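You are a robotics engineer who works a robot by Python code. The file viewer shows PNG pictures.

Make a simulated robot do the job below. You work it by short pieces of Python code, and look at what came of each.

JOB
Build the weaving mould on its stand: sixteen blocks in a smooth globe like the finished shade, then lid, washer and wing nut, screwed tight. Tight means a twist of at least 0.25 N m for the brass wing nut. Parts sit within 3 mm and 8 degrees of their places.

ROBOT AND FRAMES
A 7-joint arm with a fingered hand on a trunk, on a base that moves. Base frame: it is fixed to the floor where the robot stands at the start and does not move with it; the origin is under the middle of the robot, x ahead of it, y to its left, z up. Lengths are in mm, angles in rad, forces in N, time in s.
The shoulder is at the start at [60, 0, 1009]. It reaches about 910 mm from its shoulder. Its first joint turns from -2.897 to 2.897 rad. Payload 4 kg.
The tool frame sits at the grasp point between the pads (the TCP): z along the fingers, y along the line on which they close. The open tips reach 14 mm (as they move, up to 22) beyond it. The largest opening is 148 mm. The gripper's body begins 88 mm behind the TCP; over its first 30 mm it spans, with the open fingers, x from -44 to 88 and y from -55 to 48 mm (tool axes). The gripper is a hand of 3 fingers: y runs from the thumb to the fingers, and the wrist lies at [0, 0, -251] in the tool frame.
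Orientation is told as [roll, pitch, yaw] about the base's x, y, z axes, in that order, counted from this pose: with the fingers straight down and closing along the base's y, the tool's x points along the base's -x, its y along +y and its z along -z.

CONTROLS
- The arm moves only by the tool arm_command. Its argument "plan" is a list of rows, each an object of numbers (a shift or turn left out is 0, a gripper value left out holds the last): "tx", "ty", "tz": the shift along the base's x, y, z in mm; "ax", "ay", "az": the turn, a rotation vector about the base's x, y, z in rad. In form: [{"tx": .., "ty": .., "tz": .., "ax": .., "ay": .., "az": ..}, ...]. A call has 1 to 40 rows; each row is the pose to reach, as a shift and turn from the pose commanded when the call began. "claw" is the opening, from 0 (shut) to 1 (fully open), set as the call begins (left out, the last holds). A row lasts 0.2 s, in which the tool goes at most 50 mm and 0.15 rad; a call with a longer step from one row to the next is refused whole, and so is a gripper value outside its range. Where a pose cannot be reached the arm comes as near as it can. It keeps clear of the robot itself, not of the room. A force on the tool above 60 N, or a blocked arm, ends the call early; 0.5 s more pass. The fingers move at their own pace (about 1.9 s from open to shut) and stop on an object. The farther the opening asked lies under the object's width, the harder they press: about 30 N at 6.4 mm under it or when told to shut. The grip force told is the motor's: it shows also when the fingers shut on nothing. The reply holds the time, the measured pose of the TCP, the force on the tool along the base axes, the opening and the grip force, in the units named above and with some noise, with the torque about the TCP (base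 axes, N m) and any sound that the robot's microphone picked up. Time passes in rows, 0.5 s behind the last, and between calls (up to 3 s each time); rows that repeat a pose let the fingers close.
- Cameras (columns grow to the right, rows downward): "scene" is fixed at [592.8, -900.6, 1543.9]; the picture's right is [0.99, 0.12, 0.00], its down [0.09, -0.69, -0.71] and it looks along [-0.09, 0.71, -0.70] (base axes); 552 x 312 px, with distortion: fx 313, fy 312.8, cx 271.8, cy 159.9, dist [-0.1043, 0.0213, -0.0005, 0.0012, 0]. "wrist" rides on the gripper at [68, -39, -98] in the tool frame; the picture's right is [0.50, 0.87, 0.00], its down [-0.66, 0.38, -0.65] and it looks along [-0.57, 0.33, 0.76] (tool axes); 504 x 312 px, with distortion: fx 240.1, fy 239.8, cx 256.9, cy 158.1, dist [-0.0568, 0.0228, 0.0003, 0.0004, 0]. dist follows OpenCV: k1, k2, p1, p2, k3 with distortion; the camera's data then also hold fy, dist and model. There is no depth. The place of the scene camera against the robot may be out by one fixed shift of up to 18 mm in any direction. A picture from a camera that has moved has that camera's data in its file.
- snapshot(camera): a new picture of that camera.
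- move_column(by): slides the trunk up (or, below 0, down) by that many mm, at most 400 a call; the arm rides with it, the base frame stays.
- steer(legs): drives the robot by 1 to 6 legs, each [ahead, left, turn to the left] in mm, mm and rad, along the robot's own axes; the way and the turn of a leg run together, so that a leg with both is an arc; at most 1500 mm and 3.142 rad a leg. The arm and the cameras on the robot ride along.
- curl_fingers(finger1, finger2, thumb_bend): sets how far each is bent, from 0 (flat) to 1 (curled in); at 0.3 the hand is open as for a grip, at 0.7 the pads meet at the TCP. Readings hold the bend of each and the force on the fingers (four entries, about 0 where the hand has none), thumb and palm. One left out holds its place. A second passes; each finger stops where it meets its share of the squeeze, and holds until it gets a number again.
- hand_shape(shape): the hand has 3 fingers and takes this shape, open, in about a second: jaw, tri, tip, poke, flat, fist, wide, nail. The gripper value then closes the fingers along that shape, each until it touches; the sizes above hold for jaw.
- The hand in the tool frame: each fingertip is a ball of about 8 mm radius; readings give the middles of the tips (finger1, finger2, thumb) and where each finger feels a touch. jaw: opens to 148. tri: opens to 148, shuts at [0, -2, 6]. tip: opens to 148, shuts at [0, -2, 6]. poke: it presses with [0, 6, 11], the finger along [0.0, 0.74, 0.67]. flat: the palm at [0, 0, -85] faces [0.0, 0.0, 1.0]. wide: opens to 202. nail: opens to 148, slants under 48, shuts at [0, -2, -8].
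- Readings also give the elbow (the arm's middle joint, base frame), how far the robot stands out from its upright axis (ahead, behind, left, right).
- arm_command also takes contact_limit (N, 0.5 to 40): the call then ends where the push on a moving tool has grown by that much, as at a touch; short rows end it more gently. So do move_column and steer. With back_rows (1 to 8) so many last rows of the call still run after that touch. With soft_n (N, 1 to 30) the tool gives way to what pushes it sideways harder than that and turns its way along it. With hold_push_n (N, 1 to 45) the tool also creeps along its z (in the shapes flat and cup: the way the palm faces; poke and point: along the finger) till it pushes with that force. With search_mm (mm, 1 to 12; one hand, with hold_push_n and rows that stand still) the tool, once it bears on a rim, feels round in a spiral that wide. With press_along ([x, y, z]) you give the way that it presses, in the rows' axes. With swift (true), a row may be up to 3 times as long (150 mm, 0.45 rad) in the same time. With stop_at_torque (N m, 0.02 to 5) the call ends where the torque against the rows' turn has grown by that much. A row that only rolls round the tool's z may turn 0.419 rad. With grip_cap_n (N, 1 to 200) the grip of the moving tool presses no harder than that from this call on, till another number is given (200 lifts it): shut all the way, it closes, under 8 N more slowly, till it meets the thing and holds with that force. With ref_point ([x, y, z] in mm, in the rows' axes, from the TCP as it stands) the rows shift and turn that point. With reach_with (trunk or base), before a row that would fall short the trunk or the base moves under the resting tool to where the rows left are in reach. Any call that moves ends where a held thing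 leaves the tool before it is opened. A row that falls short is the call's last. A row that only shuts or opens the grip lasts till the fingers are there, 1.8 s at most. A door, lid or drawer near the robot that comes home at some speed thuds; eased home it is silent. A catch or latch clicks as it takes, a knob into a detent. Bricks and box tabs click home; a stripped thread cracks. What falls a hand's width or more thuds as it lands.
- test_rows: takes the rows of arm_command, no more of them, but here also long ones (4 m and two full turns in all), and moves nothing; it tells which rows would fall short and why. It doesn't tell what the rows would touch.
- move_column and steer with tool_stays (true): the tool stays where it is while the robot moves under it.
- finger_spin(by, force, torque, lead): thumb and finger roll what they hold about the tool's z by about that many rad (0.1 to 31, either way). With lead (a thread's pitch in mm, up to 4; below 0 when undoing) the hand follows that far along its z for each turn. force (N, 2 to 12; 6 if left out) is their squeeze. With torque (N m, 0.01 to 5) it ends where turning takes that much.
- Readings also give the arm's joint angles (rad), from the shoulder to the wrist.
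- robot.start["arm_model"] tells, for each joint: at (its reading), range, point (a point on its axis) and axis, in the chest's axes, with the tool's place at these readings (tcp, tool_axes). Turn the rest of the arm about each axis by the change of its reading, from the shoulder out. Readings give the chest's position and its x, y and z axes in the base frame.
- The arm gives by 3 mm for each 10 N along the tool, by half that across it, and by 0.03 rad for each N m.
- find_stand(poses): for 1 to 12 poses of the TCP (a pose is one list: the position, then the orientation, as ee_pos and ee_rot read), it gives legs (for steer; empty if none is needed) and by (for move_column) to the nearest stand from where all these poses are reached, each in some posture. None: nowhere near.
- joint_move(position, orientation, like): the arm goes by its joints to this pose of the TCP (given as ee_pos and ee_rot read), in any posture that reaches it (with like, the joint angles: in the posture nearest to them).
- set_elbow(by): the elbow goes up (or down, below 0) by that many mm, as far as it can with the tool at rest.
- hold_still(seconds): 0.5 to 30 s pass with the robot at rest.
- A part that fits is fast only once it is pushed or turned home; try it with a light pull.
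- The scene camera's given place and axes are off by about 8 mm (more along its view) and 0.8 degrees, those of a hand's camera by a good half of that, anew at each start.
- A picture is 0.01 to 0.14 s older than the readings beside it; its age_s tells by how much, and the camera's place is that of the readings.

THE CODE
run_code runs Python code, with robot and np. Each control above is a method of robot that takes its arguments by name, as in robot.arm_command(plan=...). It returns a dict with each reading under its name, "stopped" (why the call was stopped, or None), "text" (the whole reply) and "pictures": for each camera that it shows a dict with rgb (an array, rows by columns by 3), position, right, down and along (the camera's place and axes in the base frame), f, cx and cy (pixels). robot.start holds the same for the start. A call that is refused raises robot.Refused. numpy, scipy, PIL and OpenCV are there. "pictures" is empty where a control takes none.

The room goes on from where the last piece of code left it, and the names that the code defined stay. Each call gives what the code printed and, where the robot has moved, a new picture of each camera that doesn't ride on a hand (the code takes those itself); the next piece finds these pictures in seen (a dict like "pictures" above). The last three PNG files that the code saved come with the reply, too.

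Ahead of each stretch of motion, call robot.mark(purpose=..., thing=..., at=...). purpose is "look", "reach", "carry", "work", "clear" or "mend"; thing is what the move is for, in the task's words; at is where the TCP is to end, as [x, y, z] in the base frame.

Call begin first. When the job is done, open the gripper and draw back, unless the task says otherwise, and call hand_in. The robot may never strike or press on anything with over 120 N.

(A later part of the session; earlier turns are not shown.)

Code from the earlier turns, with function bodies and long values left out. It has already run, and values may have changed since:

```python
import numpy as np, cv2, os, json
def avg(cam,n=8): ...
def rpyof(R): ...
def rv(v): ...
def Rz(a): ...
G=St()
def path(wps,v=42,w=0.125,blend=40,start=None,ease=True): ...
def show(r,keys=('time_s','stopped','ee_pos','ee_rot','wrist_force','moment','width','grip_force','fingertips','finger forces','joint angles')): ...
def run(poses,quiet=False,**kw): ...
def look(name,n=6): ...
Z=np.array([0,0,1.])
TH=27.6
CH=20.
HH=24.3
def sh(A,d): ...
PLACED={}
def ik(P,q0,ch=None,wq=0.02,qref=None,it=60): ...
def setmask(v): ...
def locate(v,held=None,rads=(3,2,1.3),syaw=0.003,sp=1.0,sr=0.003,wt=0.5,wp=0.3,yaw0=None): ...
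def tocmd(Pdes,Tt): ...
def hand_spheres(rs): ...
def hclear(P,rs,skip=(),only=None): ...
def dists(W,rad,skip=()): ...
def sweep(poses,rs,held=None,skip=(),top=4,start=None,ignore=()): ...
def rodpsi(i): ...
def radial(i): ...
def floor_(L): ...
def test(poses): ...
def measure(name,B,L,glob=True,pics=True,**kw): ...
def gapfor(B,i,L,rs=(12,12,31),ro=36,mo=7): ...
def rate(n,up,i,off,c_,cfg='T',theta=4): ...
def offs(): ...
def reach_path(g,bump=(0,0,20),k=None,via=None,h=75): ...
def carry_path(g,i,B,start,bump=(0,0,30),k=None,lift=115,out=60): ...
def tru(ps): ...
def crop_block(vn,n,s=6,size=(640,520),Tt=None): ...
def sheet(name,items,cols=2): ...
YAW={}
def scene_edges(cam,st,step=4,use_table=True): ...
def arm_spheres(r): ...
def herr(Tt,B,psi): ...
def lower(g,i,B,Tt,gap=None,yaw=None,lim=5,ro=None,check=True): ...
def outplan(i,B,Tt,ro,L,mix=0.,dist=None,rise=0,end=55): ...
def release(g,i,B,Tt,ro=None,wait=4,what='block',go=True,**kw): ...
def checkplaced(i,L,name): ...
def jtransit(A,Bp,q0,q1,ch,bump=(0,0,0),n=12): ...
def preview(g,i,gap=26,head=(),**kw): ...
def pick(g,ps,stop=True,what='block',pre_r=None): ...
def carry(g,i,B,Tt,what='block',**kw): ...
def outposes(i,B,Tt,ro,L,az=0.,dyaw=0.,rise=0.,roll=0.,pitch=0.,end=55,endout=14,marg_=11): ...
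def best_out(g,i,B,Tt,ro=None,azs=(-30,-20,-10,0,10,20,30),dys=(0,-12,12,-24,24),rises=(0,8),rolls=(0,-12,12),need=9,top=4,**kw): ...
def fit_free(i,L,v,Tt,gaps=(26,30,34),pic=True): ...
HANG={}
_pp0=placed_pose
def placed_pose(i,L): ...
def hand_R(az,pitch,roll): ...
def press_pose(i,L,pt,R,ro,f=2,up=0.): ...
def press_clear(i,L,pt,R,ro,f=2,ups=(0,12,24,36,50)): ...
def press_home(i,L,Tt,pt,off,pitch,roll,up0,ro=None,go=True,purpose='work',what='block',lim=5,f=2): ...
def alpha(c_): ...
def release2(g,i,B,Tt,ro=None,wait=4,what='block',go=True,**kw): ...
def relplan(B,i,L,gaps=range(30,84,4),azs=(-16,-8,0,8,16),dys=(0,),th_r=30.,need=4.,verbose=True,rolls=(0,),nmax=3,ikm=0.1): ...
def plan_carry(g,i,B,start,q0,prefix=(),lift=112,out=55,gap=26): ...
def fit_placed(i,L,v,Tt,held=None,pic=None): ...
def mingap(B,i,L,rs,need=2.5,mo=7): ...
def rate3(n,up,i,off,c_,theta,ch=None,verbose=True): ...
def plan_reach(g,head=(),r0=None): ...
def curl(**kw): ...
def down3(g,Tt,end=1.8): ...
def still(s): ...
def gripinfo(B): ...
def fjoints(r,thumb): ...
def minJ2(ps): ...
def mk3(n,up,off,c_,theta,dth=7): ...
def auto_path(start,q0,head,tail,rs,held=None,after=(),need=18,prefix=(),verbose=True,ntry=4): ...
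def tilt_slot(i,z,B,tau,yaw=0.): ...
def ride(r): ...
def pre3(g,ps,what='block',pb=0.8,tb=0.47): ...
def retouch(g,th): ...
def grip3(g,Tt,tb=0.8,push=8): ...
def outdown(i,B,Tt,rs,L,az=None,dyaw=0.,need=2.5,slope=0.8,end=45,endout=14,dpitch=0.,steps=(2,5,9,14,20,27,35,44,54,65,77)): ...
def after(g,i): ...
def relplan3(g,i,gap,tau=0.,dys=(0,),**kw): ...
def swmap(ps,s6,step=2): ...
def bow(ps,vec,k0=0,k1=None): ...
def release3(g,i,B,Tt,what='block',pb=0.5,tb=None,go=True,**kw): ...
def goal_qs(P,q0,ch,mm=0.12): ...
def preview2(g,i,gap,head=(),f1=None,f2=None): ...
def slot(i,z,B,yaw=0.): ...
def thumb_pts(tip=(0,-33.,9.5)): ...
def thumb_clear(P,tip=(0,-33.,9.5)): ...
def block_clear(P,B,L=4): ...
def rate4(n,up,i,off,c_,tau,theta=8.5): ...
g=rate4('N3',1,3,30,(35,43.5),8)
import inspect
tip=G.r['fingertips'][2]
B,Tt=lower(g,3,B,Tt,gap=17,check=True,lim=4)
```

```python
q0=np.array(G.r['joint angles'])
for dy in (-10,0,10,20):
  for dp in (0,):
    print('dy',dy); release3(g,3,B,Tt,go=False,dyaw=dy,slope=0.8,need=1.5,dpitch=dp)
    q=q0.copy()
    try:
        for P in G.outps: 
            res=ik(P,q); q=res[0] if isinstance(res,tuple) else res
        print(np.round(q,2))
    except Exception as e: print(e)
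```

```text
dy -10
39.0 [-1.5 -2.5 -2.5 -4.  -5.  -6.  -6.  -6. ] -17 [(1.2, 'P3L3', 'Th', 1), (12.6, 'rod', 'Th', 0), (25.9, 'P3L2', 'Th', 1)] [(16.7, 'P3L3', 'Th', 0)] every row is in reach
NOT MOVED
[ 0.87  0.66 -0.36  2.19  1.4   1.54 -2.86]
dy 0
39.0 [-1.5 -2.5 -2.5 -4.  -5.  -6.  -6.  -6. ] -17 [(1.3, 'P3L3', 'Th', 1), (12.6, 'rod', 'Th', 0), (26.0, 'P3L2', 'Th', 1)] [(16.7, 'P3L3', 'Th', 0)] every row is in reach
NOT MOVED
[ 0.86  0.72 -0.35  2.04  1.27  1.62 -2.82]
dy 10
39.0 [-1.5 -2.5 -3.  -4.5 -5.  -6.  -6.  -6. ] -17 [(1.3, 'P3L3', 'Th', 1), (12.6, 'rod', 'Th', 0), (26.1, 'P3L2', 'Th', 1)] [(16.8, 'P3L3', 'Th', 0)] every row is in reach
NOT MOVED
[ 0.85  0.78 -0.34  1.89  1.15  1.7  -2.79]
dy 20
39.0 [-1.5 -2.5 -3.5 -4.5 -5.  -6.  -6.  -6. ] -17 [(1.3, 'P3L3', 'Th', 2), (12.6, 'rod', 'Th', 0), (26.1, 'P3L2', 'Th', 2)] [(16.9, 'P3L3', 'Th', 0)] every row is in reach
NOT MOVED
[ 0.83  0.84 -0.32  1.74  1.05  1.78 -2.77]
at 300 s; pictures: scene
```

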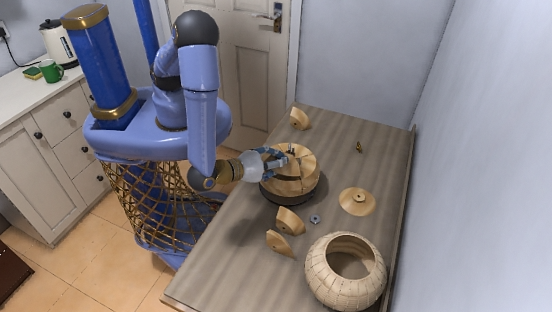

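```python
Tt2=release3(g,3,B,Tt,what='top-layer block',dyaw=3,slope=0.8,need=1.5)
if Tt2 is not None: Tt=Tt2
print(G.r['text'])
```

```text
39.0 [-1.5 -2.5 -2.5 -4.  -5.  -6.  -6.  -6. ] -17 [(1.3, 'P3L3', 'Th', 1), (12.6, 'rod', 'Th', 0), (26.0, 'P3L2', 'Th', 1)] [(16.7, 'P3L3', 'Th', 0)] every row is in reach
time_s=301.3; stopped=None; ee_pos=[542.7, -260.7, 924.2]; ee_rot=[1.268, -0.004, -0.826]; wrist_force=[-0.2, 0.0, -0.3]; moment=[0.02, 0.02, 0.0]; width=42.9; grip_force=0.5; fingertips=[[28.6, 17.4, 6.5], [-27.7, 17.8, 6.6], [0.5, -34.1, 9.4]]; finger forces=[0.1, 0.1, 0.0, 0.0, 0.5, 0.1]; joint angles=[0.798, 0.805, -0.281, 2.115, 1.389, 1.508, -2.939]
bend [0.57, 0.56, 0.6] touch [None, None, [-1.5, -26.9, 9.9]]
time_s=304.0; stopped=None; ee_pos=[515.1, -305.8, 970.9]; ee_rot=[1.267, -0.002, -0.767]; wrist_force=[0.8, 0.3, -0.2]; moment=[0.0, -0.01, 0.0]; width=52.4; grip_force=0.0; fingertips=[[38.8, 22.5, 5.8], [-38.5, 22.7, 6.5], [0.5, -33.2, 10.0]]; finger forces=[0.0, 0.0, 0.0, 0.0, 0.1, 0.0]; joint angles=[0.869, 0.73, -0.339, 1.995, 1.22, 1.628, -2.801]
[]
rod3 L4: yaw -2.1 gap 12.1+-0.1 dxy [ 0.3 -1.3] droop 8.7 side -6.2 n [108, 146] good 193
HANGS?
time_s: 304.0
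ee_pos: [515.1, -305.8, 970.9]
ee_rot: [1.267, -0.002, -0.767]
wrist_force: [0.8, 0.3, -0.2]
moment: [0.0, -0.01, 0.0]
width: 52.4
grip_force: 0.0
shape: fingers
bend: [0.5, 0.5, 0.6]
finger forces: [0.0, 0.0, 0.0, 0.0, 0.1, 0.0]
fingertips: [[38.8, 22.5, 5.8], [-38.5, 22.7, 6.5], [0.5, -33.2, 10.0]]
joint angles: [0.869, 0.73, -0.339, 1.995, 1.22, 1.628, -2.801]
elbow: [330.0, -298.3, 1312.7]
joints allow a turn about the tool's z of: [5.76, -0.175]
trunk travel left (down, up): [-523.0, 67.0]
robot x, y, heading: [118.2, -93.7, 0.002]
stands out: [446.0, 350.0, 321.0, 445.0]
chest position: [118.2, -98.2, 1087.8]
chest axes: [[1.0, 0.0011, -0.0002], [-0.0011, 1.0, 0.0002], [0.0002, -0.0002, 1.0]]
at 304 s; pictures: scene, a.png, b.png, c.png
```

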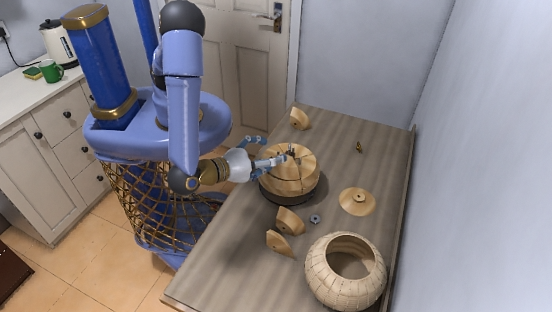

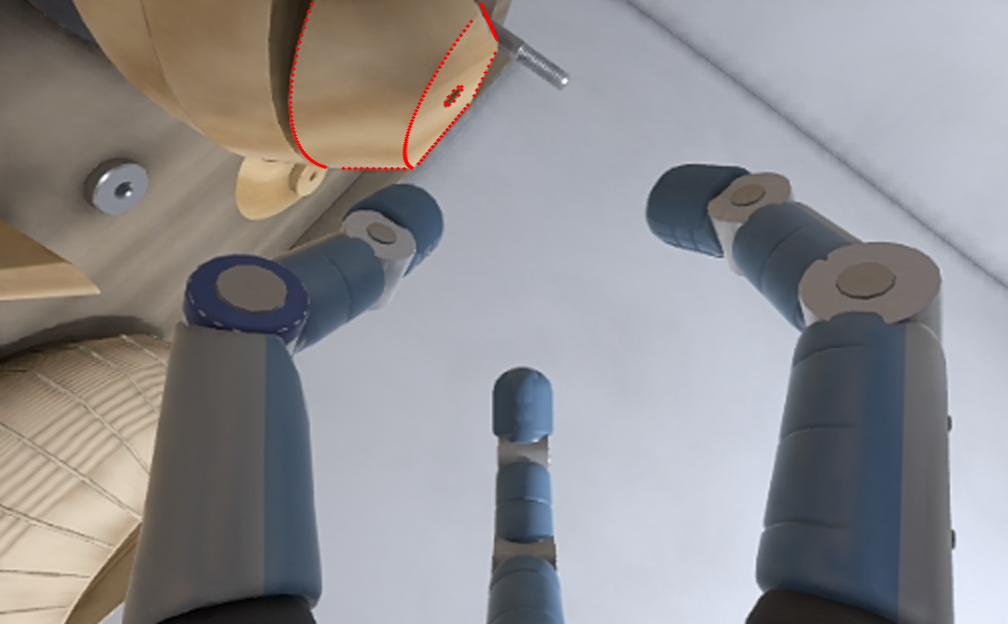

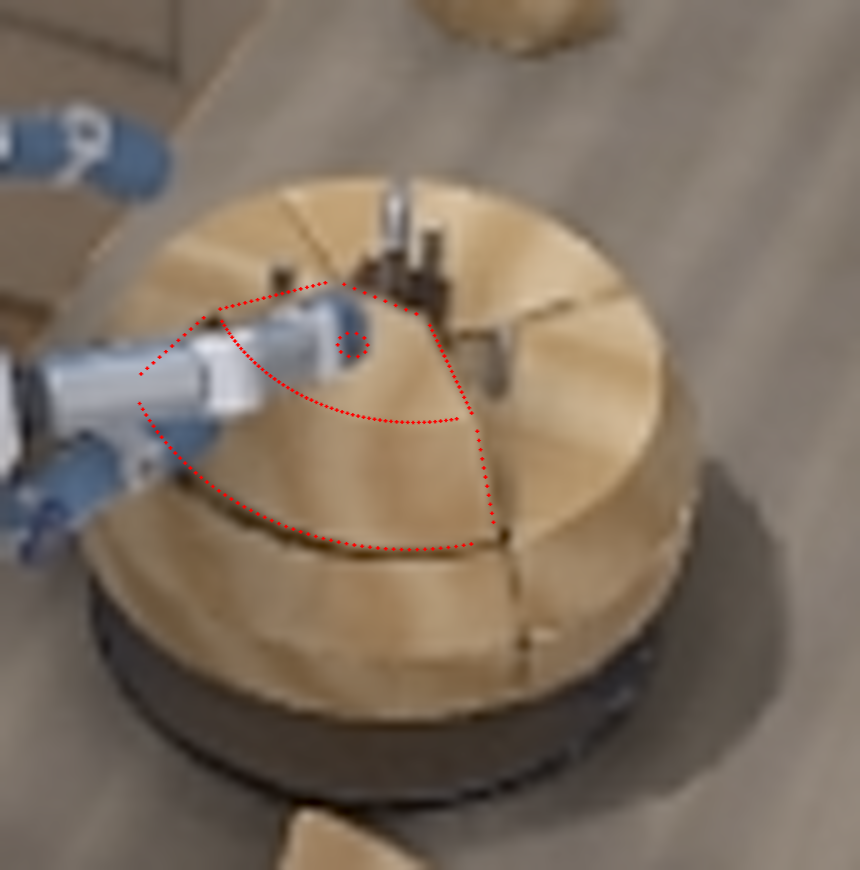

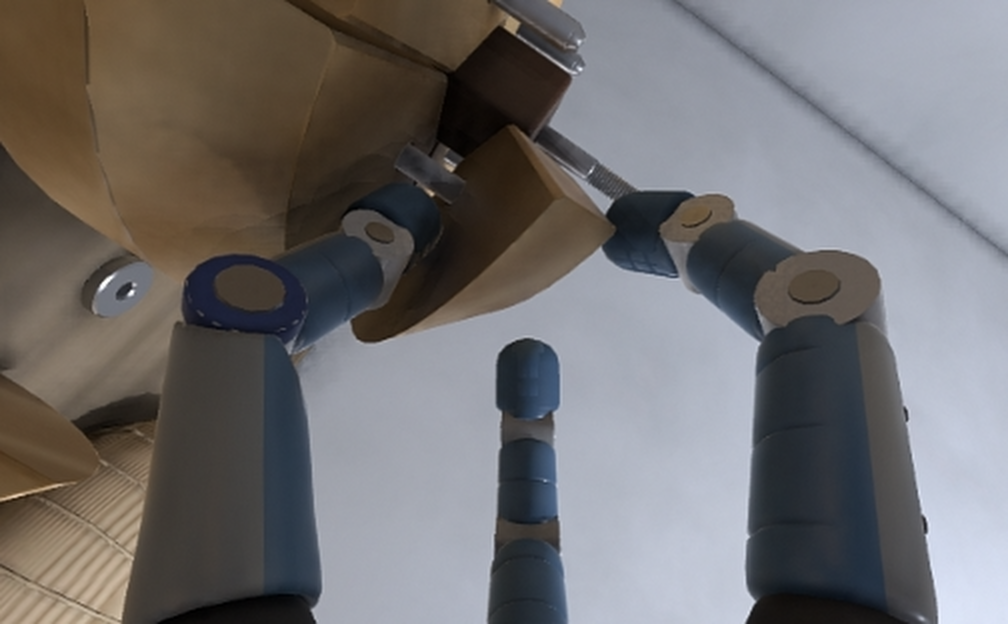

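```python
Pw=HANG[(3,4)]; grad=Pw[1].T@Z; print('up-gradient in block',grad.round(3),'HH',HH,'CH',CH)
def plan_press(i,L,Tt,pt,dp,dr,dy=0):
    tip=np.array(G.r['fingertips'][2]); Pw=HANG[(i,L)]
    side=np.cross(Z,Tt[1][:,2]); side/=np.linalg.norm(side)
    R=Rz(np.radians(dy))@rv(side*np.radians(dp))@Tt[1]; R=rv(R[:,2]*np.radians(dr))@R
    c_hi=Pw[0]+Pw[1]@[pt[0],pt[1],TH]+Z*8; o,Rb=_pp0(i,L); c_lo=o+Rb@[pt[0],pt[1],TH]+Z*6
    return (c_hi-R@tip,R),(c_lo-R@tip,R)
rs=[45,45,33]; S,nm=hand_spheres(rs); keep=np.ones(len(S),bool); keep[2*18+15:2*18+18]=False
for pt in ((17,30),(30,17),(18,20),(20,18),(12,30),(30,12)):
  for dp in (0,10,20):
    a,b_=plan_press(3,4,Tt,pt,dp,0); out=[]
    for P,hang in ((a,True),(b_,False)):
        old=HANG.pop((3,4)); 
        if hang: HANG[(3,4)]=old
        d=dists(S[:,:3]@P[1].T+P[0],S[:,3]); HANG[(3,4)]=old
        d['P3L4']=np.where(keep,d['P3L4'],99); out.append(sorted((round(float(v.min()),1),k,str(nm[v.argmin()])) for k,v in d.items())[:3])
    print(pt,dp,round(np.degrees(np.arcsin(-a[1][2,2]))),round(float(grad[:2]@(np.array(pt)-HH)),1),out)
```

```text
up-gradient in block [-0.03 -0.18  0.98] HH 25.044121444649708 CH 21.28544339857258
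(17, 30) 0 17 -0.7 [[(-1.0, 'P3L4', 'Th'), (16.3, 'rod', 'Th'), (25.7, 'post', 'Th')], [(-4.7, 'P3L4', 'Th'), (2.6, 'rod', 'Th'), (15.6, 'post', 'Th')]]
(17, 30) 10 27 -0.7 [[(3.3, 'P3L4', 'Th'), (17.4, 'rod', 'Th'), (23.7, 'stud', 'F1')], [(0.1, 'P3L4', 'Th'), (3.9, 'rod', 'Th'), (12.9, 'stud', 'F1')]]
(17, 30) 20 37 -0.7 [[(5.3, 'P3L4', 'Th'), (17.7, 'rod', 'Th'), (19.0, 'stud', 'F1')], [(2.4, 'P3L4', 'Th'), (4.7, 'rod', 'Th'), (9.7, 'stud', 'F1')]]
(30, 17) 0 17 1.4 [[(-0.3, 'P3L4', 'Th'), (18.3, 'rod', 'Th'), (26.8, 'post', 'Th')], [(-4.0, 'P3L4', 'Th'), (4.4, 'rod', 'Th'), (15.6, 'post', 'Th')]]
(30, 17) 10 27 1.4 [[(3.3, 'P3L4', 'Th'), (18.6, 'rod', 'Th'), (26.9, 'post', 'Th')], [(0.3, 'P3L4', 'Th'), (4.5, 'rod', 'Th'), (15.5, 'post', 'Th')]]
(30, 17) 20 37 1.4 [[(5.3, 'P3L4', 'Th'), (18.7, 'rod', 'Th'), (26.9, 'post', 'Th')], [(2.4, 'P3L4', 'Th'), (4.6, 'rod', 'Th'), (15.5, 'post', 'Th')]]
(18, 20) 0 17 1.1 [[(-1.3, 'P3L4', 'Th'), (16.1, 'rod', 'Th'), (21.8, 'stud', 'Th')], [(-5.9, 'P3L4', 'Th'), (1.2, 'rod', 'Th'), (9.9, 'post', 'Th')]]
(18, 20) 10 27 1.1 [[(3.3, 'P3L4', 'Th'), (18.1, 'rod', 'Th'), (21.7, 'stud', 'Th')], [(-0.0, 'P3L4', 'Th'), (3.2, 'rod', 'Th'), (9.9, 'post', 'Th')]]
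(18, 20) 20 37 1.1 [[(5.3, 'P3L4', 'Th'), (18.3, 'rod', 'Th'), (21.6, 'stud', 'Th')], [(2.4, 'P3L4', 'Th'), (4.0, 'rod', 'Th'), (9.9, 'post', 'Th')]]
(20, 18) 0 17 1.4 [[(-1.1, 'P3L4', 'Th'), (16.6, 'rod', 'Th'), (21.5, 'stud', 'Th')], [(-5.9, 'P3L4', 'Th'), (1.7, 'rod', 'Th'), (9.9, 'post', 'Th')]]
(20, 18) 10 27 1.4 [[(3.3, 'P3L4', 'Th'), (18.4, 'rod', 'Th'), (21.4, 'stud', 'Th')], [(-0.0, 'P3L4', 'Th'), (3.3, 'rod', 'Th'), (9.9, 'post', 'Th')]]
(20, 18) 20 37 1.4 [[(5.3, 'P3L4', 'Th'), (18.6, 'rod', 'Th'), (21.3, 'stud', 'Th')], [(2.4, 'P3L4', 'Th'), (4.0, 'rod', 'Th'), (9.9, 'post', 'Th')]]
(12, 30) 0 17 -0.6 [[(-1.1, 'P3L4', 'Th'), (16.3, 'rod', 'Th'), (23.4, 'post', 'Th')], [(-5.9, 'P3L4', 'Th'), (2.7, 'rod', 'Th'), (12.4, 'post', 'Th')]]
(12, 30) 10 27 -0.6 [[(3.3, 'P3L4', 'Th'), (18.1, 'rod', 'Th'), (23.1, 'stud', 'F1')], [(-0.0, 'P3L4', 'Th'), (4.5, 'rod', 'Th'), (11.9, 'stud', 'F1')]]
(12, 30) 20 37 -0.6 [[(5.3, 'P3L4', 'Th'), (19.1, 'rod', 'Th'), (19.4, 'stud', 'F1')], [(2.4, 'P3L4', 'Th'), (5.9, 'rod', 'Th'), (10.4, 'stud', 'F1')]]
(30, 12) 0 17 2.3 [[(-0.3, 'P3L4', 'Th'), (19.8, 'rod', 'Th'), (25.1, 'post', 'Th')], [(-4.7, 'P3L4', 'Th'), (7.1, 'rod', 'Th'), (12.4, 'post', 'Th')]]
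(30, 12) 10 27 2.3 [[(3.3, 'P3L4', 'Th'), (20.1, 'rod', 'Th'), (25.2, 'post', 'Th')], [(0.3, 'P3L4', 'Th'), (7.1, 'rod', 'Th'), (12.3, 'post', 'Th')]]
(30, 12) 20 37 2.3 [[(5.3, 'P3L4', 'Th'), (20.2, 'rod', 'Th'), (25.2, 'post', 'Th')], [(2.4, 'P3L4', 'Th'), (7.2, 'rod', 'Th'), (12.3, 'post', 'Th')]]
at 304 s; pictures: none, as the robot has not moved
```

```python
def press2(i,L,Tt,pt,dp,dr=0,dy=0,lim=5,go=True,what='top-layer block'):
    t=np.array(G.r['fingertips']); rs=[np.hypot(*t[0,:2]),np.hypot(*t[1,:2]),-t[2,1]]
    a,b_=plan_press(i,L,Tt,pt,dp,dr,dy); G.off=G.p-Tt[0]
    ps=path([tocmd(sh(a,Z*16+radial(i)*6),Tt),tocmd(sh(a,Z*4),Tt)],blend=25); dn=path([tocmd(sh(b_,-Z*4),Tt)],v=5,ease=False,start=ps[-1])
    cl=sweep(tru(ps),rs,top=3,start=Tt); t=test(ps+dn); print(len(ps),len(dn),cl,t[:150])
    if not go or 'every row' not in t or cl[0][0]<2.5: print('NOT MOVED'); return None
    robot.mark(purpose='mend',thing=what,at=dn[-1][0].tolist())
    r=run(ps,quiet=True)
    if r['stopped']: show(r); return None
    r=run(dn,contact_limit=lim); print(r.get('touch')); HANG.pop((i,L),None)
    v=look(f'pr{i}{L}',6); setmask(v); v['sv']=avg('scene',8); Tt,yw,info,pw=locate(v); G.off=G.p-Tt[0]
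    print('tip z over seat',((Tt[0]+Tt[1]@np.array(r['fingertips'][2]))[2]-floor_(L)-TH).round(1)); G.x,G.Pw=fit_free(i,L,v,Tt,gaps=(0,4,10)); return Tt
T2=press2(3,4,Tt,(24,14),20)
if T2 is not None: Tt=T2
```

```text
5 5 [(6.1, 'P3L4', 'Th', 4), (21.2, 'stud', 'Th', 4), (23.0, 'rod', 'Th', 4)] every row is in reach
time_s=307.7; stopped=stopped in row 5: the force on the tool changed by as much as was asked; the commanded pose now lies on the row's line, as far along as the tool got; ee_pos=[560.3, -225.1, 935.4]; ee_rot=[0.919, -0.002, -0.765]; wrist_force=[-1.7, 0.4, 2.2]; moment=[-0.05, 0.06, 0.01]; width=49.4; grip_force=2.1; fingertips=[[38.8, 22.5, 5.8], [-38.5, 22.7, 6.5], [0.4, -28.4, 9.4]]; finger forces=[0.1, 0.1, 0.1, 0.0, 3.1, 0.0]; joint angles=[0.536, 0.527, -0.349, 2.203, 1.299, 1.166, -2.679]
[None, None, [0.7, -34.4, 13.4]]
tip z over seat 7.2
rod3 L4: yaw -0.4 gap 0.0+-0.2 dxy [-0.5  0.2] droop -0.2 side -0.5 n [120, 85] good 135
at 308 s; pictures: scene, a.png, b.png
```

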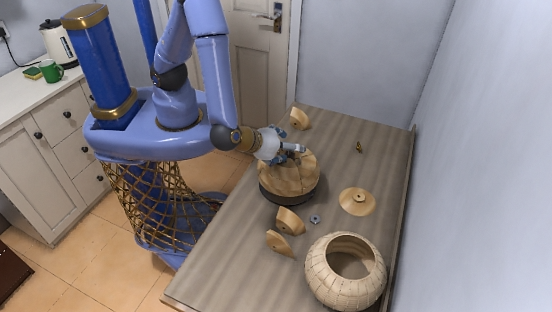

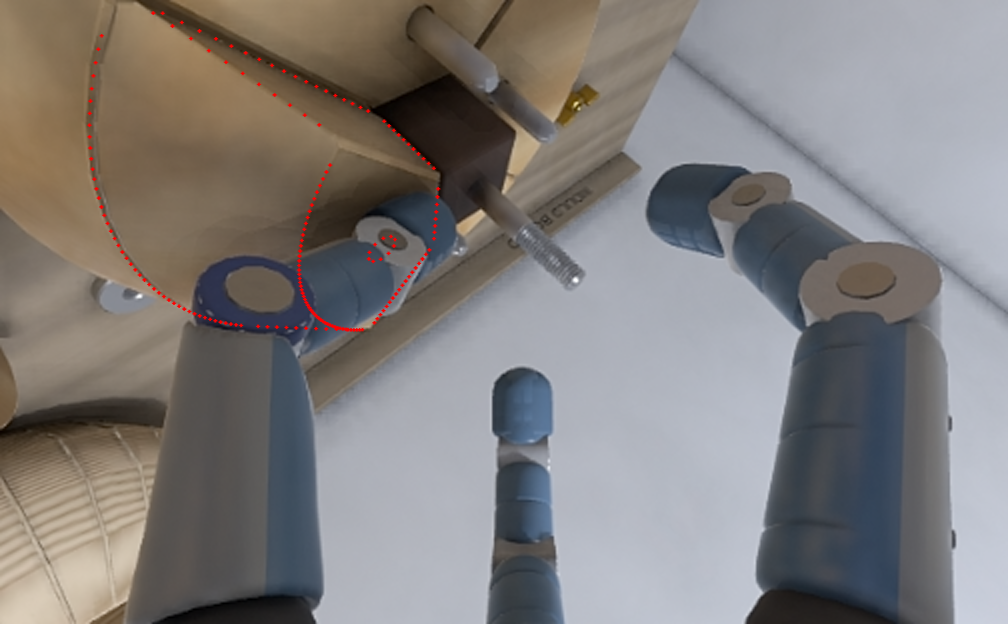

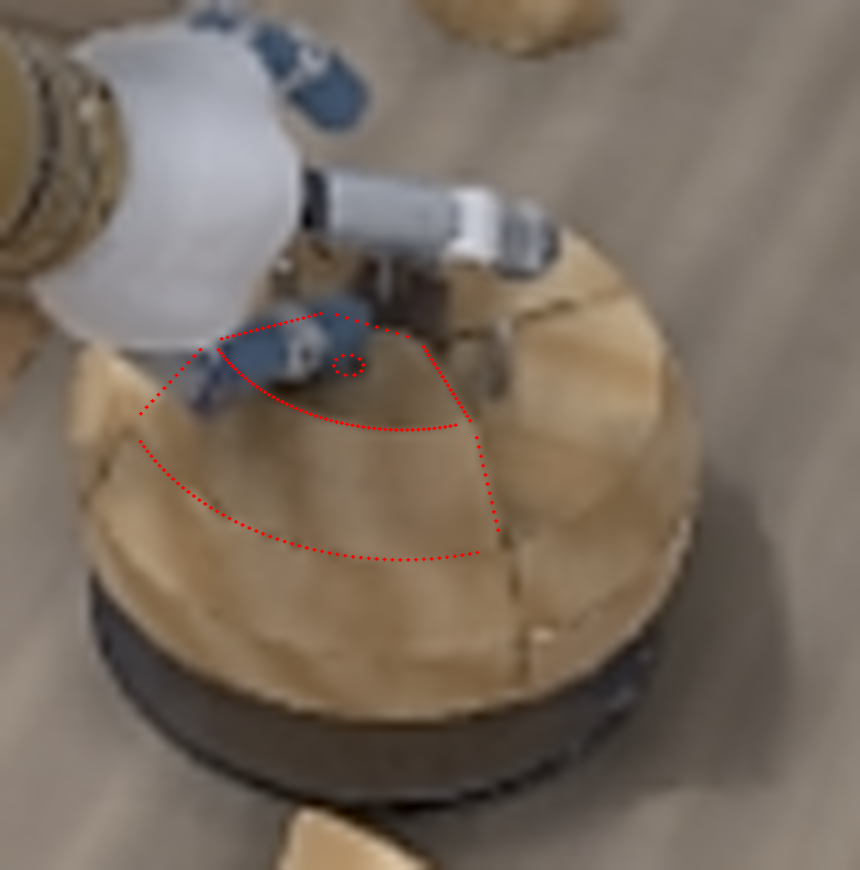

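```python
YAW[(3,4)]=G.x[0]
for off,c_,tau in ((68,(28,43),10),(70,(29,43),12),(68,(30,42),12),(66,(31,42),12),(70,(32,41),14)):
    g=rate4('F2',1,0,off,c_,tau)
```

```text
F2 rod0 off68 tau10 (28, 43) m [17.   4.7] hole 10.0 pick (7.9, 'F3', 'F1') gap 19.0 eng 6.2 [(1.6, 'P3L4'), (2.2, 'P0L3')] [(0.6, 'P3L4'), (0.9, 'post'), (10.1, 'stud')] [(17.4, 'stud', 'F1'), (50.0, 'F3', 'cam')] IK [0.53, 0.35, 0.17]
F2 rod0 off70 tau12 (29, 43) m [16.4  3.8] hole 9.7 pick (7.7, 'F3', 'F1') gap 20.0 eng 5.2 [(1.7, 'P3L4'), (5.4, 'P0L3')] [(0.6, 'P3L4'), (0.9, 'post'), (9.9, 'stud')] [(15.9, 'stud', 'F1'), (55.7, 'F3', 'cam')] IK [0.51, 0.42, 0.25]
F2 rod0 off68 tau12 (30, 42) m [16.7  4.1] hole 8.9 pick (6.8, 'F3', 'F1') gap 16.5 eng 8.7 [(1.7, 'P0L3'), (2.5, 'P3L4')] [(0.6, 'P3L4'), (0.6, 'post'), (7.5, 'P0L3')] [(15.8, 'stud', 'F1'), (28.3, 'post', 'F1')] IK [0.54, 0.38, 0.2]
F2 rod0 off66 tau12 (31, 42) m [16.1  3.6] hole 9.2 pick (5.8, 'F3', 'F1') gap 16.0 eng 9.2 [(1.6, 'P0L3'), (4.1, 'P3L4')] [(0.5, 'post'), (0.6, 'P3L4'), (7.3, 'P0L3')] [(16.7, 'stud', 'F1'), (28.3, 'post', 'F1')] IK [0.57, 0.34, 0.14]
F2 rod0 off70 tau14 (32, 41) m [16.1  3.1] hole 8.3 pick (6.0, 'F3', 'F1') gap 14.5 eng 10.7 [(1.5, 'P0L3'), (1.5, 'P3L4')] [(0.4, 'post'), (0.6, 'P3L4'), (3.6, 'P0L3')] [(14.3, 'stud', 'F1'), (26.5, 'post', 'F1')] IK [0.52, 0.45, 0.28]
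at 308 s; pictures: none, as the robot has not moved
```

```python
g=rate4('F2',1,0,68,(30,42),12); g['lift']=120; g['pre']=56; g['outk']=0.7; g['outa']=-40
cur=(G.p.copy(),G.R.copy()); back=-G.R[:,2]*[1,1,0]; back/=np.linalg.norm(back)
print(np.round(rpyof(g['pk'][1]),2),g['pk'][0].round(), G.r['joint angles'])
ps,pc=preview2(g,0,16.5,head=[sh(cur,Z*30+back*12)],f1=lambda q:q[5]>0,f2=lambda q:q[5]>0)
print(None if ps is None else len(ps),None if pc is None else len(pc))
```

```text
F2 rod0 off68 tau12 (30, 42) m [16.7  4.1] hole 8.9 pick (6.8, 'F3', 'F1') gap 16.5 eng 8.7 [(1.7, 'P0L3'), (2.5, 'P3L4')] [(0.6, 'P3L4'), (0.6, 'post'), (7.5, 'P0L3')] [(15.8, 'stud', 'F1'), (28.3, 'post', 'F1')] IK [0.54, 0.38, 0.2]
[-0.21 -0.4  -0.28] [ 565. -438.  806.] [0.536, 0.527, -0.349, 2.203, 1.299, 1.166, -2.679]
  14 line [0. 0. 0.] [ 0.4  0.5 -0.4  2.1  0.8  0.2 -2.7] (13.9, 'P3L4', 'Th', 0) J2 0.39 every row is in reach
  19 mix [ 0.  0. 30.] [ 0.8  1.2  0.2  0.9  0.7  1.9 -2.4] (21.3, 'P3L4', 'held', 8) J2 0.45 every row is in reach
14 19
at 308 s; pictures: scene
```

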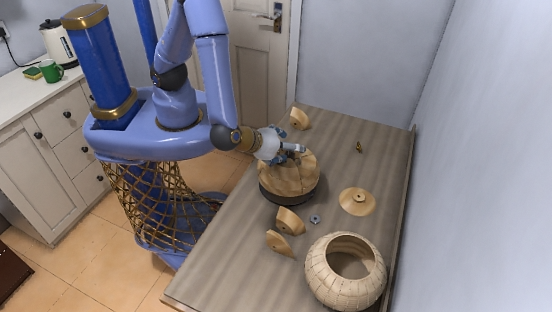

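```python
up=sh(cur,Z*48+back*14+np.array([0,-14,0])); lift=path([sh(cur,Z*14),up],blend=15)
print(sweep(tru(lift)[1:],[45,45,33],top=3),sweep(tru([up]),[10,10,52],top=3))
robot.mark(purpose='clear',thing='top-layer block',at=up[0].tolist()); r=run(lift)
ps,pc=preview2(g,0,16.5,head=[],f1=lambda q:q[5]>0,f2=lambda q:q[5]>0)
if ps is not None and pc is not None:
    Tt=pre3(g,ps,'top-layer block',pb=0.7); retouch(g,12)
```

```text
[(36.9, 'P3L4', 'Th', 0), (38.0, 'stud', 'Th', 0), (41.0, 'rod', 'Th', 0)] [(32.2, 'P3L4', 'Th', 0), (44.7, 'stud', 'F1', 0), (45.0, 'rod', 'Th', 0)]
time_s=308.6; stopped=None; ee_pos=[549.4, -248.8, 982.8]; ee_rot=[0.919, 0.0, -0.768]; wrist_force=[0.1, -0.3, 0.2]; moment=[0.0, -0.03, 0.0]; width=52.5; grip_force=0.0; fingertips=[[38.8, 22.5, 5.8], [-38.5, 22.7, 6.5], [-0.1, -31.8, 8.8]]; finger forces=[0.1, 0.0, 0.0, 0.0, 0.1, 0.0]; joint angles=[0.56, 0.428, -0.396, 2.147, 1.173, 1.243, -2.543]
  13 flat [0. 0. 0.] [ 0.4  0.5 -0.4  2.1  0.8  0.2 -2.7] (31.9, 'P3L4', 'Th', 0) J2 0.38 every row is in reach
  19 mix [ 0.  0. 30.] [ 0.8  1.2  0.2  0.9  0.7  1.9 -2.4] (21.3, 'P3L4', 'held', 8) J2 0.45 every row is in reach
time_s=309.9; stopped=None; ee_pos=[549.6, -248.4, 982.3]; ee_rot=[0.92, 0.001, -0.765]; wrist_force=[0.5, -0.2, 0.7]; moment=[0.03, 0.0, -0.01]; width=49.5; grip_force=0.1; fingertips=[[19.2, 11.2, 9.9], [-18.2, 10.6, 9.5], [0.3, -49.2, 6.1]]; finger forces=[0.1, 0.0, 0.0, 0.0, 0.0, 0.0]; joint angles=[0.562, 0.429, -0.394, 2.147, 1.175, 1.243, -2.545]
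bend [0.61, 0.61, 0.47] touch None
time_s=313.0; stopped=None; ee_pos=[554.2, -434.4, 861.5]; ee_rot=[-0.208, -0.401, -0.281]; wrist_force=[0.4, -0.5, -0.6]; moment=[-0.01, 0.0, 0.01]; width=40.1; grip_force=0.0; fingertips=[[6.4, 4.4, 6.6], [-7.2, 4.2, 5.5], [0.3, -49.2, 6.1]]; finger forces=[0.1, 0.0, 0.0, 0.1, 0.0, 0.1]; joint angles=[0.572, 0.565, -0.171, 2.084, 0.85, 0.077, -2.78]
bend [0.7, 0.7, 0.47]
pre {'n': 278, 'nst': 2, 'med': 0.28, 'd': array([ 0.03, -0.1 , -0.99]), 'mrad': array([-0.1,  1.8, -1. ]), 'yaw': -0.01, 'sd': array([0.19, 0.1 , 0.2 , 0.17])} cmd-true [ 0.7 -2.1  0. ]
rt 36.7 tips in block [[35.2, 25.9, 34.4], [41.5, 38.0, 34.4], [48.3, 27.0, -17.9]]
at 313 s; pictures: scene, a.png
```

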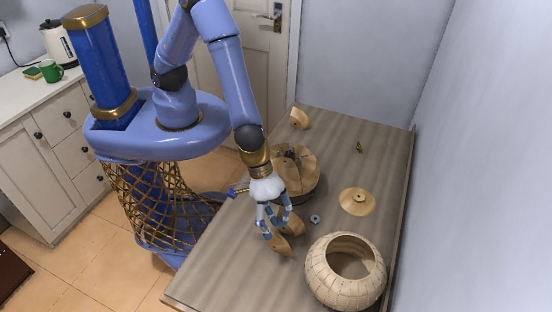

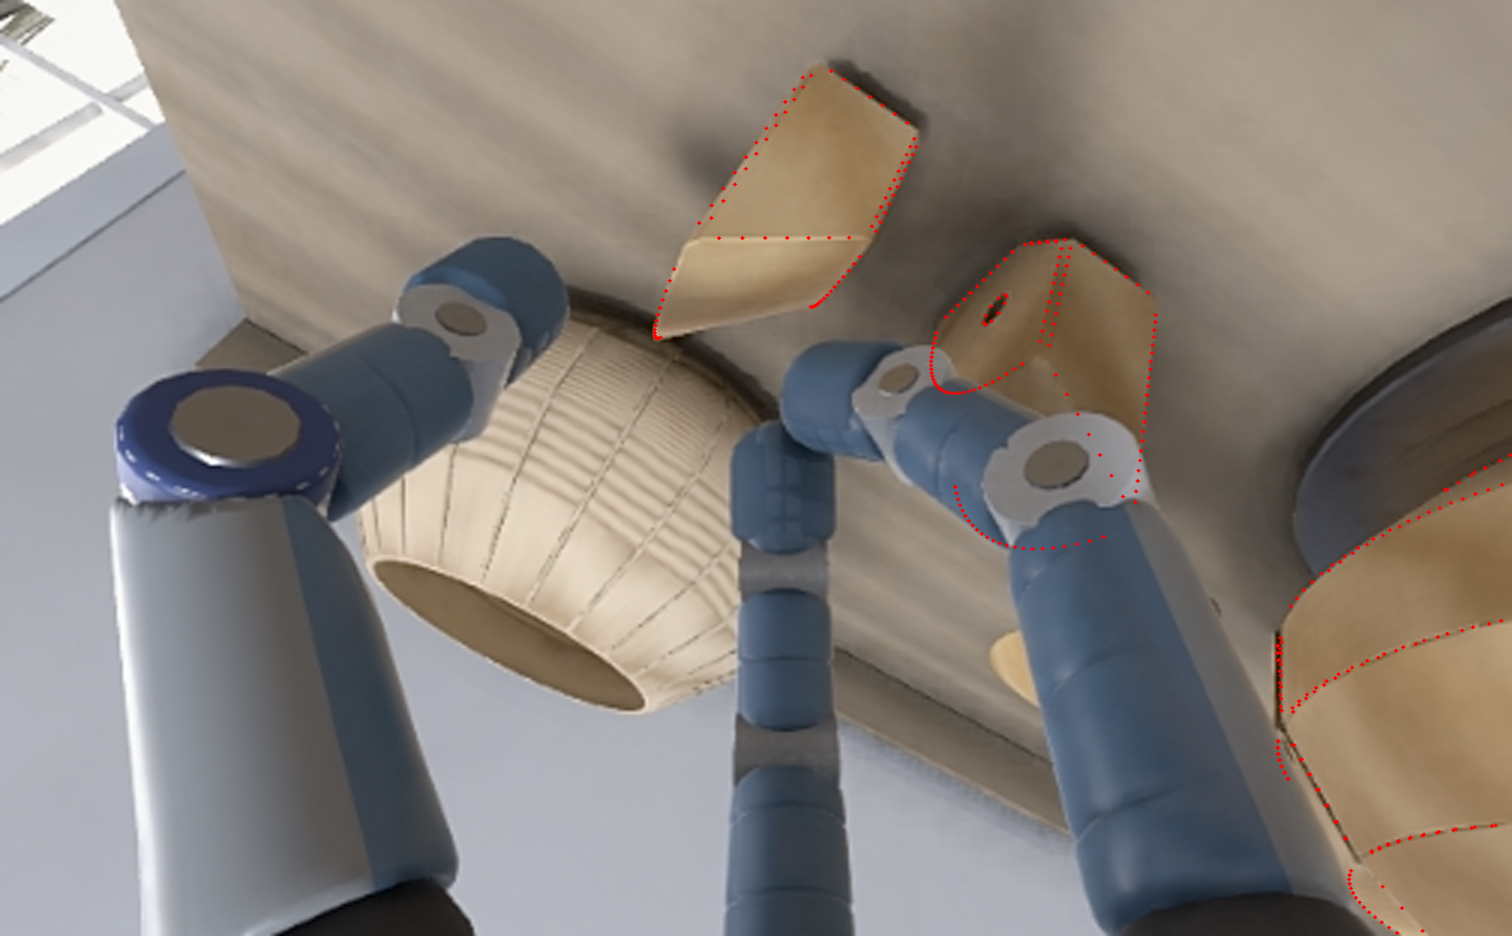

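```python
print(hclear(g['pk'],[8,8,50]))
res=grip3(g,Tt,push=4)
if res is not None: B,Tt=res
print(G.r['joint angles'])
```

```text
(-0.2, 'F2', 'F1')
time_s=314.5; stopped=None; ee_pos=[564.0, -436.7, 806.4]; ee_rot=[-0.206, -0.401, -0.281]; wrist_force=[-0.7, -0.1, 0.7]; moment=[0.01, 0.02, 0.01]; width=40.1; grip_force=0.1; fingertips=[[6.4, 4.4, 6.6], [-7.2, 4.2, 5.5], [0.3, -49.2, 6.1]]; finger forces=[0.0, 0.1, 0.1, 0.0, 0.0, 0.0]; joint angles=[0.733, 0.721, 0.03, 2.032, 0.654, -0.075, -2.625]
bend [0.7, 0.7, 0.47] touch None
time_s=315.8; stopped=None; ee_pos=[565.2, -437.6, 807.6]; ee_rot=[-0.21, -0.403, -0.28]; wrist_force=[0.0, 0.1, 2.3]; moment=[-0.04, -0.01, 0.0]; width=24.3; grip_force=16.9; fingertips=[[7.6, 8.2, 6.5], [-8.3, 7.9, 6.7], [-0.2, -31.3, 8.0]]; finger forces=[8.7, 9.0, 0.0, 0.1, 17.2, 0.1]; joint angles=[0.731, 0.717, 0.028, 2.033, 0.654, -0.075, -2.625]
bend [0.69, 0.68, 0.6] touch [[7.2, 2.8, 6.6], [-7.6, 3.1, 8.9], [-0.7, -26.2, 8.2]]
hand {'sc': [278, 278, 278], 'd': array([0.2, 0.7, 1.1]), 'rot': array([-1.8, -3.4,  0.4])} {'n': [108, 65], 'med': [0.15, 0.12], 'soff': array([ 0.01, -0.02]), 'd': array([-0.2,  0.2, -0. ]), 'sdhole': array([0.27, 0.22, 0.2 ]), 'sdrot': array([0.38, 0.13, 0.34]), 'tilt': 7.7, 'tp': array([0.4, 0.5, 0.4])}
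locate {'n': 94, 'nst': 3, 'med': 0.27, 'd': array([-0.4 , -0.35, -0.46]), 'mrad': array([ 1.8, -0.5, -0.5]), 'yaw': -0.0, 'sd': array([0.22, 0.13, 0.2 , 0.17])} cmd-true [ 1.3 -1.9 -1. ]
vs table [ 1.9 -0.2  3.4] [-2.1 -3.7  0. ]
tips in block [[35.4, 23.5, 34.2], [41.5, 38.2, 34.0], [42.1, 29.5, -5.1]] tilt 7.7
[0.731, 0.717, 0.028, 2.033, 0.654, -0.075, -2.625]
at 316 s; pictures: scene, a.png, b.png
```

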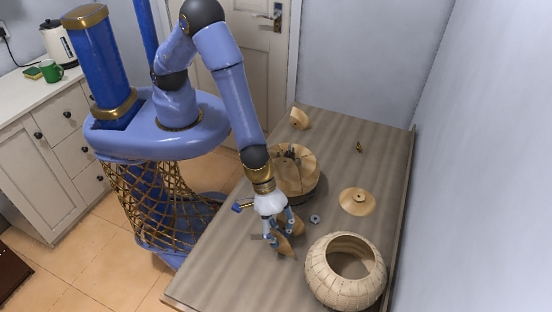

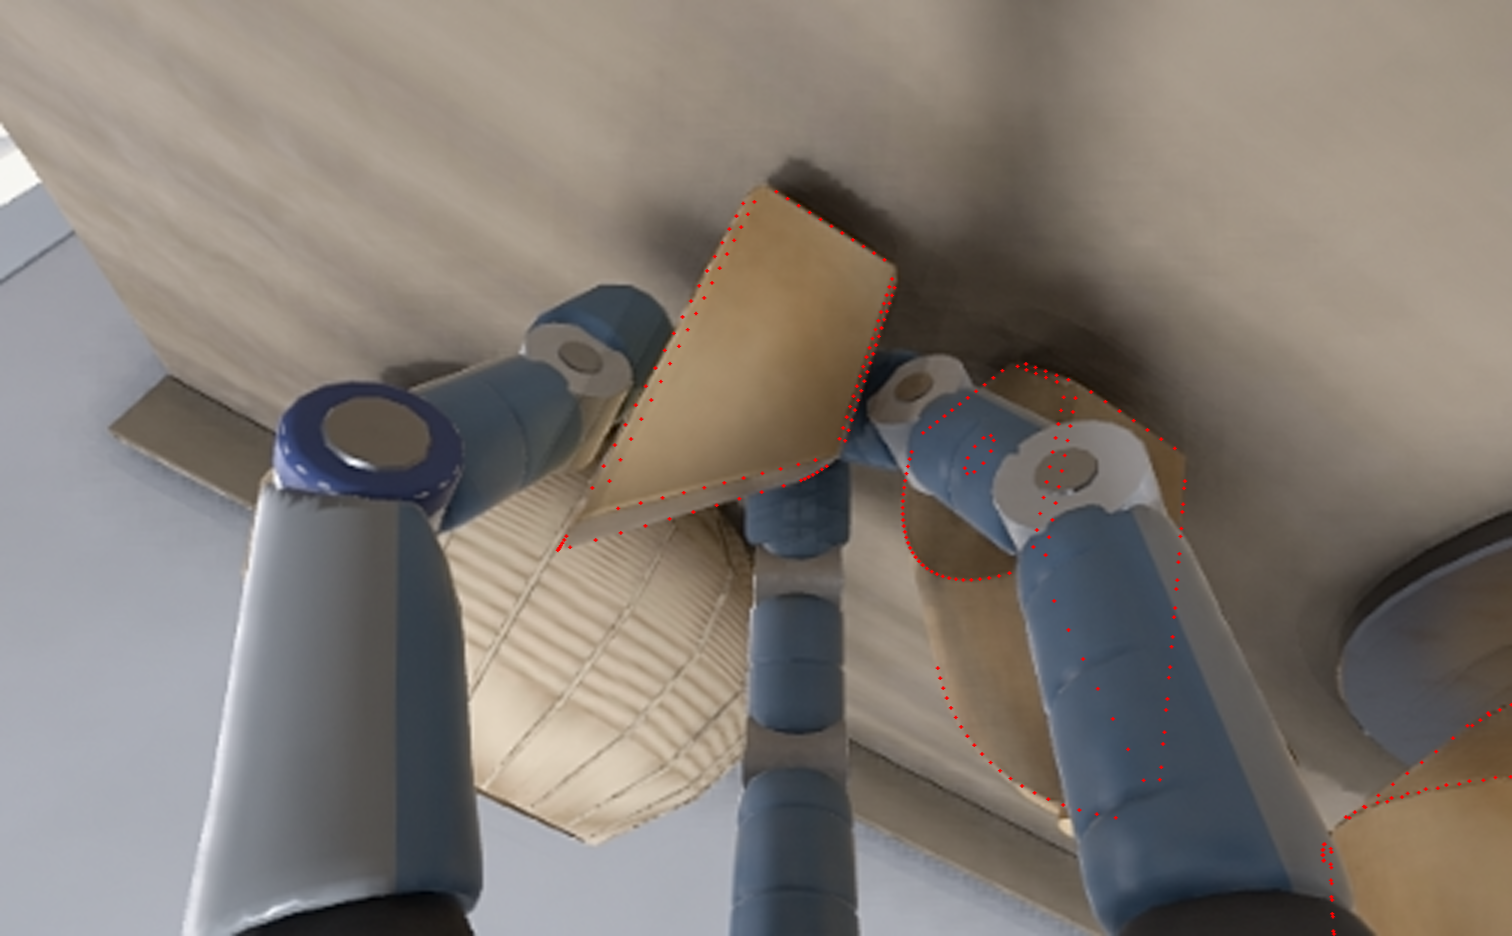

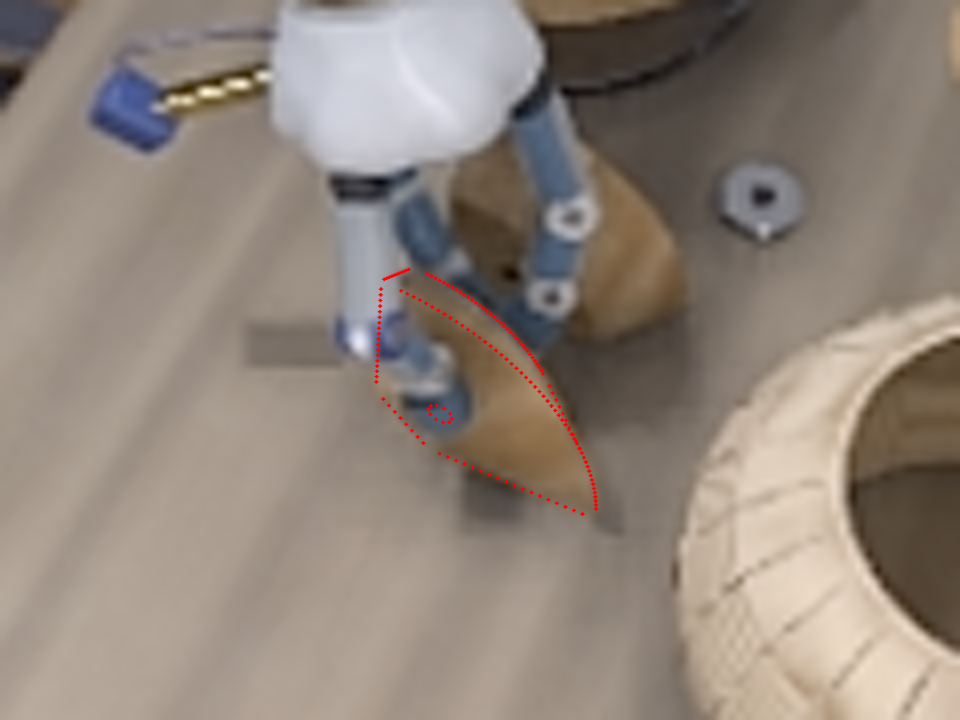

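```python
tip=G.r['fingertips'][2]
for gp in (15,16,17,18):
    P=slot(0,floor_(4)+gp,B); print(gp,thumb_clear(P,tip),block_clear(P,B))
G.qf=lambda q:q[5]>0
B,Tt=carry(g,0,B,Tt,what='top-layer block',gap=16.5); G.qf=None
gripinfo(B)
```

```text
15 [(-1.3, 'P0L3'), (0.8, 'P3L4')] [(0.4, 'post'), (0.6, 'P3L4'), (5.9, 'P0L3')]
16 [(-0.3, 'P0L3'), (0.8, 'P3L4')] [(0.6, 'P3L4'), (0.6, 'post'), (6.9, 'P0L3')]
17 [(0.6, 'P0L3'), (1.3, 'P3L4')] [(0.6, 'P3L4'), (0.7, 'post'), (7.9, 'P0L3')]
18 [(1.2, 'P0L3'), (1.9, 'P3L4')] [(0.6, 'P3L4'), (0.7, 'post'), (8.9, 'P0L3')]
  19 flat [0. 0. 0.] [ 0.8  1.2  0.2  0.9  0.7  1.9 -2.4] (18.0, 'P3L4', 'held', 9) J2 0.44 every row is in reach
[(6.5, 'P3L4', 'Th', 17), (8.4, 'post', 'held', 17), (10.5, 'stud', 'held', 17)]
time_s=320.1; stopped=None; ee_pos=[609.9, -230.2, 938.4]; ee_rot=[1.229, -0.003, 0.099]; wrist_force=[-0.2, -0.8, -1.3]; moment=[0.01, -0.03, -0.03]; width=23.7; grip_force=18.4; fingertips=[[5.7, 6.8, 5.7], [-7.4, 7.3, 7.3], [-0.4, -31.7, 8.7]]; finger forces=[9.7, 9.6, 0.1, 0.1, 17.5, 0.0]; joint angles=[0.74, 1.108, 0.108, 1.176, 0.707, 1.819, -2.506]
hand {'sc': [289, 289, 289], 'd': array([-1.2,  0.9, -0.7]), 'rot': array([-0.7, -0.7,  1.6])} {'n': [89, 24], 'med': [0.11, 0.32], 'soff': array([ 0.02, -0.01]), 'd': array([ 0.2, -0.1, -0. ]), 'sdhole': array([0.33, 0.26, 0.24]), 'sdrot': array([0.43, 0.15, 0.37]), 'tilt': 6.9, 'tp': array([0.9, 0. , 0.8])}
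locate {'n': 140, 'nst': 27, 'med': 0.28, 'd': array([-0.09, -0.38,  0.16]), 'mrad': array([ 0.8, -0.8, -0.1]), 'yaw': 0.0, 'sd': array([0.12, 0.26, 0.16, 0.15])} cmd-true [ 1.9 -1.4  0. ]
hole (array([  0.05,  -0.77, 907.26]), array([ -5.42, -11.42,   1.25]))
placed rod3 L4: yaw 0.1+-0.3 dz -0.2 dxy [-0.   0.1] n [0, 61] good 44
tips in block [[38.2, 24.0, 33.6], [42.2, 36.6, 34.1], [42.4, 29.2, -4.9]] tilt 6.9
at 320 s; pictures: scene, a.png, b.png
```

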